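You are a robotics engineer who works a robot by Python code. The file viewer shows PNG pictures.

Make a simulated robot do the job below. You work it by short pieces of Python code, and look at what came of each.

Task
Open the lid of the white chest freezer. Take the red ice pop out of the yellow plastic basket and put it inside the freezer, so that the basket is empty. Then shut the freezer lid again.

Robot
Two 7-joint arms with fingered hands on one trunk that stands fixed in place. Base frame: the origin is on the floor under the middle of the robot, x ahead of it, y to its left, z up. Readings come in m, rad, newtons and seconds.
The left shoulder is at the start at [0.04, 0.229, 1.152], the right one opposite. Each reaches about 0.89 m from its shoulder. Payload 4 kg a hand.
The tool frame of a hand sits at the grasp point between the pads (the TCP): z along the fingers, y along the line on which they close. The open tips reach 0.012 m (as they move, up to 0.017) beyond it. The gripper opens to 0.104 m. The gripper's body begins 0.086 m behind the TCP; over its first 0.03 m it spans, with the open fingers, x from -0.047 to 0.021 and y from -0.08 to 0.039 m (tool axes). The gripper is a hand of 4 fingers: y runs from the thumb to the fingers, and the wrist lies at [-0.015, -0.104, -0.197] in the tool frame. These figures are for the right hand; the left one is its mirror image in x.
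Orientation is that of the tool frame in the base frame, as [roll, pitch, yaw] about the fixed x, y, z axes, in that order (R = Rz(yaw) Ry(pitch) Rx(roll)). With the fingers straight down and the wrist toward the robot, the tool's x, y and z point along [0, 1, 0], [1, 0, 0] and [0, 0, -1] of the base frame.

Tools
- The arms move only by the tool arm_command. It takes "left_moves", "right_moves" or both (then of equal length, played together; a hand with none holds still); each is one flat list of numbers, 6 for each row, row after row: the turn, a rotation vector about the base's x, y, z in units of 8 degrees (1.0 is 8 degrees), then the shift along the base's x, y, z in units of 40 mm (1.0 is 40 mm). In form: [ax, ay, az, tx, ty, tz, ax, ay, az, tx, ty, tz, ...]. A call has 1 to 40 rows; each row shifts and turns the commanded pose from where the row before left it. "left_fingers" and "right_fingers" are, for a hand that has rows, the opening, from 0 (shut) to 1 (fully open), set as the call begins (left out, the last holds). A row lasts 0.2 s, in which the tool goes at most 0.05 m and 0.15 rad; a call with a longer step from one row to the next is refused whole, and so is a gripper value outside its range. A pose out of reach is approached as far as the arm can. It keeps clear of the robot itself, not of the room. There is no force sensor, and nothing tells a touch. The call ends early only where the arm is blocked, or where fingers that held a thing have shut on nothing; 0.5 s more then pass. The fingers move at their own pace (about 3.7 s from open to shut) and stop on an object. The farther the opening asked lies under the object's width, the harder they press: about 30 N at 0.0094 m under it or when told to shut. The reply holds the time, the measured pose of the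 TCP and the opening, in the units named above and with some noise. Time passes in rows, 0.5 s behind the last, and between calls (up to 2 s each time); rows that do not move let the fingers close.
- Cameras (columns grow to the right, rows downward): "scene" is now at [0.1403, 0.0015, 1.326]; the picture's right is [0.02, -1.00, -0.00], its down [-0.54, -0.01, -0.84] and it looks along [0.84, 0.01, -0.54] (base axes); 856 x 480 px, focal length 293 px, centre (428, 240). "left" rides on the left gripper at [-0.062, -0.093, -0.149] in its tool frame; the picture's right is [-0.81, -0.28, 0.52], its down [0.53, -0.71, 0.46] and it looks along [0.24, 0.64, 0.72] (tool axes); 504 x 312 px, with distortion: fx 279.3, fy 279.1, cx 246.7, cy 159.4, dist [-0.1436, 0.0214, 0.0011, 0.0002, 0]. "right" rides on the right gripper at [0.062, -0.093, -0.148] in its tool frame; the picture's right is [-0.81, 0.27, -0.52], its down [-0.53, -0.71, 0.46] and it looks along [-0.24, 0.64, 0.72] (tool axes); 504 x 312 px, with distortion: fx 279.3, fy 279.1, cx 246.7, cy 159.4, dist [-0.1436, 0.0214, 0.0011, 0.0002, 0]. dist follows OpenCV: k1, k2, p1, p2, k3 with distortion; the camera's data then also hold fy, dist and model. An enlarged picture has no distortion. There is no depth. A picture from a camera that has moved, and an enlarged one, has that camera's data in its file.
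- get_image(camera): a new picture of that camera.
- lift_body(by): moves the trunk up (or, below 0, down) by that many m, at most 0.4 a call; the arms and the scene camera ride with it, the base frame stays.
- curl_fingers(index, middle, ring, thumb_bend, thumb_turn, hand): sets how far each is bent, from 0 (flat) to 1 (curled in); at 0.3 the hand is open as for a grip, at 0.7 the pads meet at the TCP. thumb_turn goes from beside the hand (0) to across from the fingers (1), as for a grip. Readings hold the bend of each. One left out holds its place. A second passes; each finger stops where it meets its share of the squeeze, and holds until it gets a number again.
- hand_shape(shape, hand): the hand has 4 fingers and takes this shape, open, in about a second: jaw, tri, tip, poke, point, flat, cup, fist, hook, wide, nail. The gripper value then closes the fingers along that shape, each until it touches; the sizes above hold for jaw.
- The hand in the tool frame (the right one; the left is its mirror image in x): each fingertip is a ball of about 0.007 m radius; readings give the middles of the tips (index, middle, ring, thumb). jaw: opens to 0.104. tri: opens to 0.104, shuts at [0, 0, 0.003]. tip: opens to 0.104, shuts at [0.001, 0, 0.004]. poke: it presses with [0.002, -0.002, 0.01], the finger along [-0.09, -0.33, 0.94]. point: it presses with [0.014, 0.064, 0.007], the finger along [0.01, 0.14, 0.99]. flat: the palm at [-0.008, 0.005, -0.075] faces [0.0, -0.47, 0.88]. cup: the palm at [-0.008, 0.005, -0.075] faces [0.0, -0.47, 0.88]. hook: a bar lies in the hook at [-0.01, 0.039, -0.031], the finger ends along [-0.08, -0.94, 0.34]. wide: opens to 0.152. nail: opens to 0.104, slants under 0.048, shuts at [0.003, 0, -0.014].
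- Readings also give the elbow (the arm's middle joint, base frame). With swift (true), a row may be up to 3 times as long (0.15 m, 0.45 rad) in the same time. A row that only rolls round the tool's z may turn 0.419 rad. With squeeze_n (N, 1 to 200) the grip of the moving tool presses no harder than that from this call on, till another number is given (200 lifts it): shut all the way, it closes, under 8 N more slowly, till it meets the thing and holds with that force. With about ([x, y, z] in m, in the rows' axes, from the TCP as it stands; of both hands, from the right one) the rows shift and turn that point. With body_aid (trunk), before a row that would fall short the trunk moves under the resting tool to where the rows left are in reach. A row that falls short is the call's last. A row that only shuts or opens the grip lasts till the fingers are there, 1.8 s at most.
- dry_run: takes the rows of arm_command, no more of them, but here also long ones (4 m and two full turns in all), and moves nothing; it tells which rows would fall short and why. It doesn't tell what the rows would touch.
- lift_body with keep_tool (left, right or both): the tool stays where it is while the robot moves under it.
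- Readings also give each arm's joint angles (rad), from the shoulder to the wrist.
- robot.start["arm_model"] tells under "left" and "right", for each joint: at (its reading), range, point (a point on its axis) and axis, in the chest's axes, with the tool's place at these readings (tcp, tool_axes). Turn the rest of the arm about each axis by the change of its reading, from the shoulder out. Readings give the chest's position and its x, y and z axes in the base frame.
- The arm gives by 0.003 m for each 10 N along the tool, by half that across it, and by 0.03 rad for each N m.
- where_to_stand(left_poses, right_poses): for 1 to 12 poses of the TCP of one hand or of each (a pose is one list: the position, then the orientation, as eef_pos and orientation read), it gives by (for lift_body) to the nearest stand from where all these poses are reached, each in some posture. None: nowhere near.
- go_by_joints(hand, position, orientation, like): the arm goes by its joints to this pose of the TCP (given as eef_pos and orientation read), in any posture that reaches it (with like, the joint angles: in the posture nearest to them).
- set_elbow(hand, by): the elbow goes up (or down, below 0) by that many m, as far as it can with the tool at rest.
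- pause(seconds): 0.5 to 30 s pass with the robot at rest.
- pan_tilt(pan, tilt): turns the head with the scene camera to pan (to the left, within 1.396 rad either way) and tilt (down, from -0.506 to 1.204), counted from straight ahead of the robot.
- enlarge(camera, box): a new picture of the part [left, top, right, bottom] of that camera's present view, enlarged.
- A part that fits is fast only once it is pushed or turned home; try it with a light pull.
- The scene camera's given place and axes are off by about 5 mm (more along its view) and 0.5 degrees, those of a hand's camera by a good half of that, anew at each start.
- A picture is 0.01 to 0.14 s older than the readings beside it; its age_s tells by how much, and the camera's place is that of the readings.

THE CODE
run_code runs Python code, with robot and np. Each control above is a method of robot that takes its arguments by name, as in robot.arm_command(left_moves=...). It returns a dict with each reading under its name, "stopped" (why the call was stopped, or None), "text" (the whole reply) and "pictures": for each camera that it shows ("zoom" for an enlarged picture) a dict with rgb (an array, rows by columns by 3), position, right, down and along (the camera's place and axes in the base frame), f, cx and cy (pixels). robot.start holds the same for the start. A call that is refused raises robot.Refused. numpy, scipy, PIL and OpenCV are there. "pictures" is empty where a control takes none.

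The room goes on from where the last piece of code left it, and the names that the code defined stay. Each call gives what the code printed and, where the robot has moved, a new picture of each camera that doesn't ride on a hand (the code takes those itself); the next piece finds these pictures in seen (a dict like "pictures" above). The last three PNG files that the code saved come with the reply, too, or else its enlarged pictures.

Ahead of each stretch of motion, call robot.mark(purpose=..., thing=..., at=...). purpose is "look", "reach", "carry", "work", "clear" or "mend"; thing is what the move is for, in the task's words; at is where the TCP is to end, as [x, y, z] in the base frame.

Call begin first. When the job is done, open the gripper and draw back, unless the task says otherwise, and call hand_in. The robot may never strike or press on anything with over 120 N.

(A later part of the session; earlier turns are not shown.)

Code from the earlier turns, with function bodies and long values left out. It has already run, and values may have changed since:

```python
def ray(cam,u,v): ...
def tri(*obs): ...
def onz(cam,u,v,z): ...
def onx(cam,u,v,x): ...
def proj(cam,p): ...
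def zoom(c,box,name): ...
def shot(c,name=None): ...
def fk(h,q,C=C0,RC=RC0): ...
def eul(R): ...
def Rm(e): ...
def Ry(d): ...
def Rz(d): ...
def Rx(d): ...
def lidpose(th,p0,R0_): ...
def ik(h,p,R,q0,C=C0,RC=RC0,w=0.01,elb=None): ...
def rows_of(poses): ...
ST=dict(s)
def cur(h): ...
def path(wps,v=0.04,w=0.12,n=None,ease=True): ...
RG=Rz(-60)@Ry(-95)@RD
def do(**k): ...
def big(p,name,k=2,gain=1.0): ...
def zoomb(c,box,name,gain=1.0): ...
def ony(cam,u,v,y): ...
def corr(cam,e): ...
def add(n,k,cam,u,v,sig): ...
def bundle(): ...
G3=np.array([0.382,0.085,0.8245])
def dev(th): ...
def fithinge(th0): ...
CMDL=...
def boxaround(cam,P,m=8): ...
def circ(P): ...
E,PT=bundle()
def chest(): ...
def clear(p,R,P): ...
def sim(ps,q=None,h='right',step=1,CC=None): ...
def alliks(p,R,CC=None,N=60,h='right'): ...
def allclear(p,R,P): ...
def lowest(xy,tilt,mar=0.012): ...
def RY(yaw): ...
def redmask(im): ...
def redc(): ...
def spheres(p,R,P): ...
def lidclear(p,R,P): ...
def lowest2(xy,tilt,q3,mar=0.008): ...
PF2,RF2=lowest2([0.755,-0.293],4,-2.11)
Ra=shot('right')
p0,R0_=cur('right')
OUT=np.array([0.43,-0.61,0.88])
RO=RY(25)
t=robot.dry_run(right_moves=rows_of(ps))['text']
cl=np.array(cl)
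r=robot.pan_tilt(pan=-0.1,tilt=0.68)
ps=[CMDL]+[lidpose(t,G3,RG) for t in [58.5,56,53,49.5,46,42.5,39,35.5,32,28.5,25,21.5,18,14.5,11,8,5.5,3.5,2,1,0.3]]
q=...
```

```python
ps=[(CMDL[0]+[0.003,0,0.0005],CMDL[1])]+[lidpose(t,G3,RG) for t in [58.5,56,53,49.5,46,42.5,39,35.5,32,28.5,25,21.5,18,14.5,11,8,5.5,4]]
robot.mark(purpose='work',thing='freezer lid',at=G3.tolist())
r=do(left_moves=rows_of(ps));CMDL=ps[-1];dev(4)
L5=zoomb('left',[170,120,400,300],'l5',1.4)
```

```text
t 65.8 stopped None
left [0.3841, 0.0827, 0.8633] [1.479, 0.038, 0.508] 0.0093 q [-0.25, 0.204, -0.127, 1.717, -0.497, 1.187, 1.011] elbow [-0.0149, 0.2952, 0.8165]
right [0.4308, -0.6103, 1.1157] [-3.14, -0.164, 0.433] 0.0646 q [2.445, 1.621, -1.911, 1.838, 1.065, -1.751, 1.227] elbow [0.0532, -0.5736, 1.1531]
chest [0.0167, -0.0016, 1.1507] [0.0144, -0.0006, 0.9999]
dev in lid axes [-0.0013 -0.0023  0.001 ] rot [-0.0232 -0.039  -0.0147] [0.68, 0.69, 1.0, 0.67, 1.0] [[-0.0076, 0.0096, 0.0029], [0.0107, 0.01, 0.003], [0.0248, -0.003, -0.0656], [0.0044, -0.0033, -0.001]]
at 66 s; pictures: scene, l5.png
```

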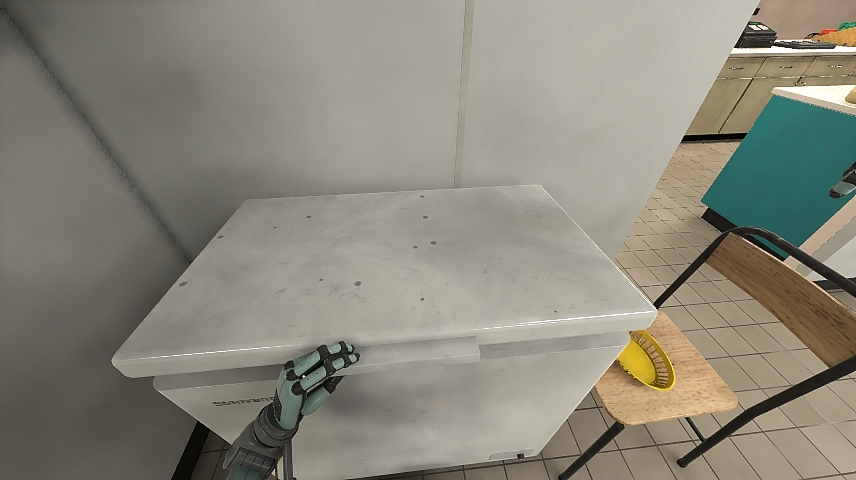

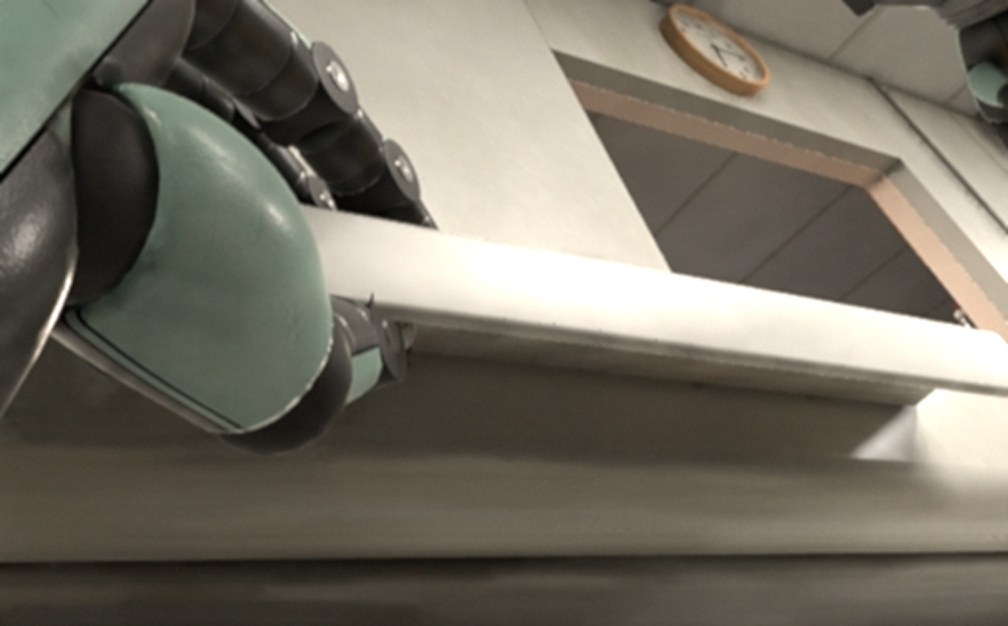

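```python
ps=[CMDL]+[lidpose(t,G3+[0,0.001,0],RG) for t in [2.8,1.5,0.5,-0.2]]
robot.mark(purpose='work',thing='freezer lid',at=G3.tolist())
r=do(left_moves=rows_of(ps));CMDL=ps[-1];dev(0)
Z9=zoom('scene',[280,335,500,460],'z9')
print([proj(corr(Z9,E[0]),PT[k]) for k in ['rootR','liptopR','lipbotR']])
```

```text
t 66.9 stopped None
left [0.3805, 0.0829, 0.8265] [1.446, -0.029, 0.501] 0.01 q [-0.183, 0.218, -0.182, 1.52, -0.447, 1.347, 0.866] elbow [0.007, 0.3, 0.8165]
right [0.4285, -0.612, 1.1158] [-3.14, -0.164, 0.433] 0.0646 q [2.443, 1.623, -1.911, 1.838, 1.065, -1.749, 1.227] elbow [0.0524, -0.5739, 1.1532]
chest [0.0151, -0.0001, 1.1518] [0.0131, -0.0009, 0.9999]
dev in lid axes [-0.0014 -0.0031  0.0039] rot [-0.0185 -0.0402 -0.0232] [0.69, 0.7, 1.0, 0.67, 1.0] [[-0.0079, 0.0088, 0.0028], [0.0111, 0.0088, 0.0016], [0.0248, -0.003, -0.0656], [0.0044, -0.0034, -0.0006]]
[array([749.2189,  55.8196]), array([765.3121, 127.9692]), array([760.9983, 150.8224])]
at 67 s; pictures: scene, z9.png
```

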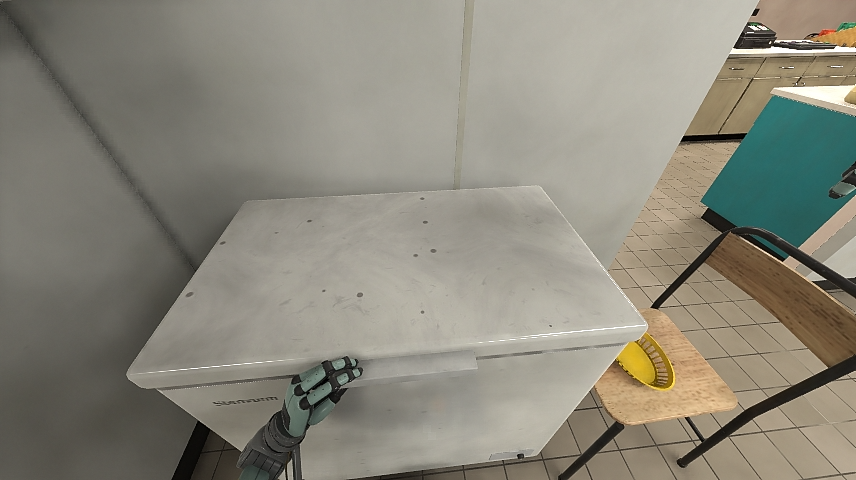

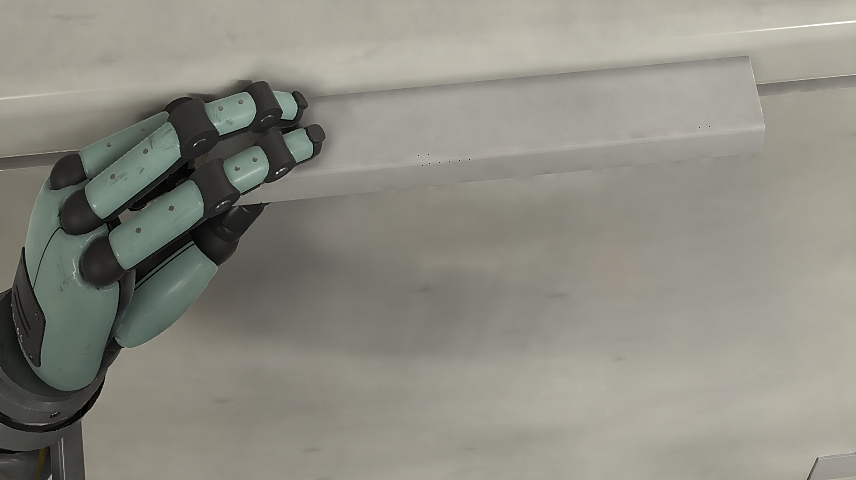

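```python
END=np.array([0.29,0.19,0.83])
robot.mark(purpose='clear',thing='freezer lid handle',at=END.tolist())
r=do(left_moves=[0]*12+[0,0,0,-0.0003/0.04,0.0012/0.04,0]*7,left_fingers=0.62)
p,R=cur('left');tips=[p+R@t for t in r['left_fingertips']];print(tips)
if tips[3][2]<0.796 and min(tips[0][2],tips[1][2])>0.843:
    ps=path([(p,R),(p+[-0.04,0.03,0],R),(END,Rz(-8)@R)],v=0.03)
    t=robot.dry_run(left_moves=rows_of(ps))['text'];print(t)
    if t.startswith('every'):
        r=do(left_moves=rows_of(ps),left_fingers=1.0,right_moves=[0]*len(rows_of(ps)),right_fingers=1.0)
Z9=zoom('scene',[280,335,500,460],'z9')
print([proj(corr(Z9,E[0]),PT[k]) for k in ['rootR','liptopR','lipbotR']])
Z10=zoom('scene',[580,320,720,400],'z10')
```

```text
t 70.5 stopped None
left [0.3754, 0.0951, 0.8199] [1.481, -0.007, 0.52] 0.0652 q [-0.225, 0.241, -0.161, 1.555, -0.442, 1.316, 0.874] elbow [-0.0032, 0.3042, 0.8187]
right [0.4277, -0.6106, 1.1167] [-3.14, -0.164, 0.433] 0.0646 q [2.443, 1.623, -1.911, 1.84, 1.063, -1.751, 1.229] elbow [0.0556, -0.5772, 1.1538]
chest [0.0145, -0.0, 1.1513] [0.0131, 0.0, 0.9999]
[array([0.3685, 0.0907, 0.8589]), array([0.3832, 0.0987, 0.8589]), array([0.3702, 0.1553, 0.8085]), array([0.3795, 0.09  , 0.7805])]
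every row is in reach
left fingertips at the last pose, as now bent (base frame): [[0.282, 0.187, 0.87], [0.298, 0.194, 0.87], [0.292, 0.251, 0.819], [0.292, 0.185, 0.791]]
t 73.1 stopped None
left [0.2906, 0.1904, 0.8316] [1.479, -0.007, 0.384] 0.0985 q [-0.414, 0.442, -0.037, 1.63, -0.318, 1.532, 0.983] elbow [-0.0572, 0.3765, 0.8507]
right [0.4299, -0.6103, 1.1157] [-3.14, -0.164, 0.433] 0.0972 q [2.44, 1.623, -1.911, 1.838, 1.063, -1.747, 1.227] elbow [0.0519, -0.5743, 1.1558]
chest [0.0145, -0.0, 1.1516] [0.0131, -0.0001, 0.9999]
[array([750.7019,  56.1192]), array([766.838 , 128.2515]), array([762.4399, 151.0946])]
at 74 s; pictures: scene, z9.png, z10.png
```

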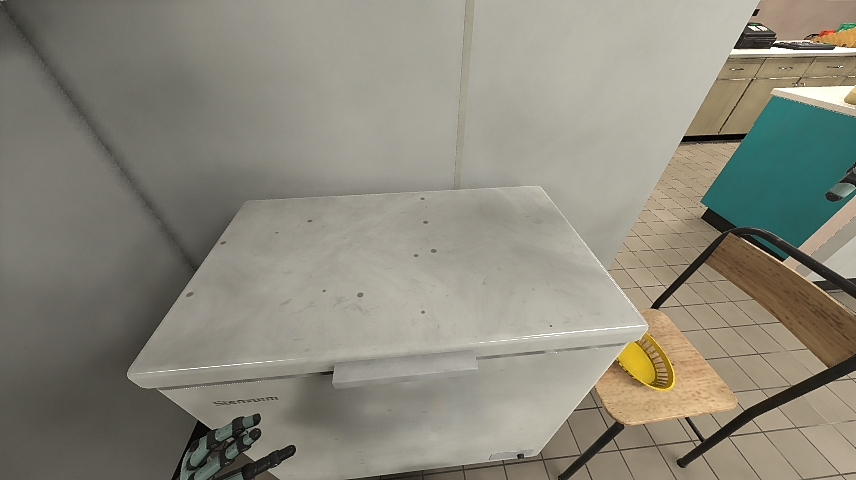

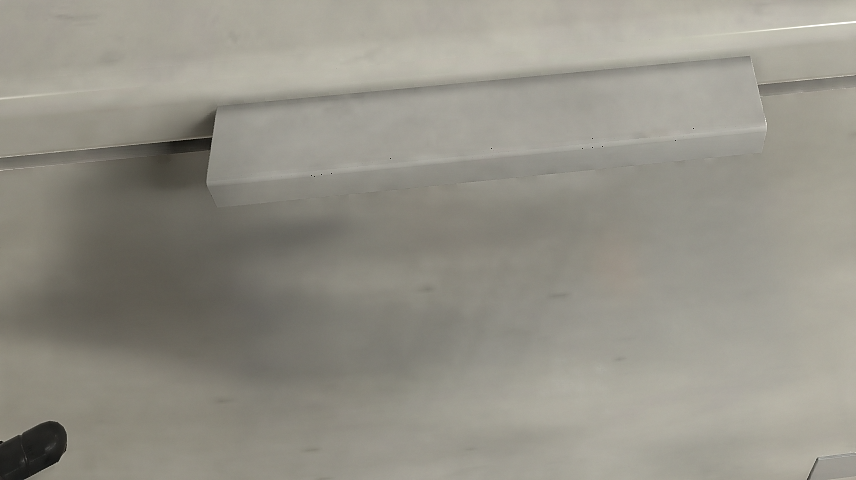

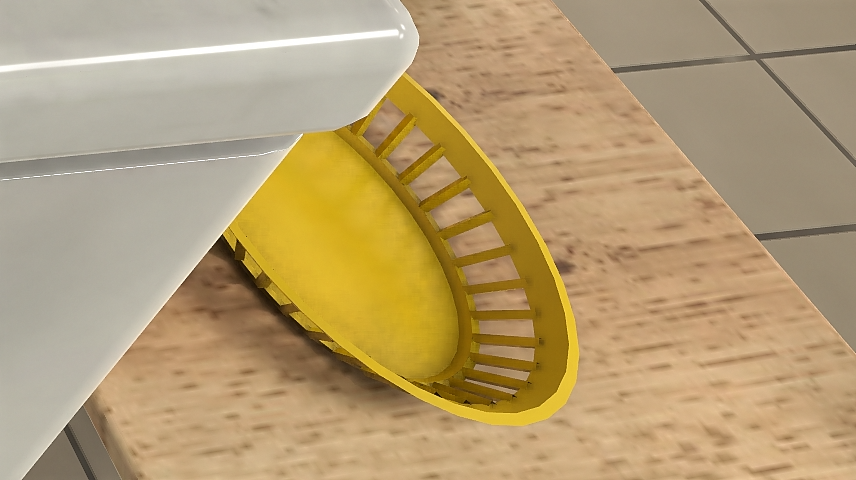

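Request:
hand_in()

```text
Handed in.
```

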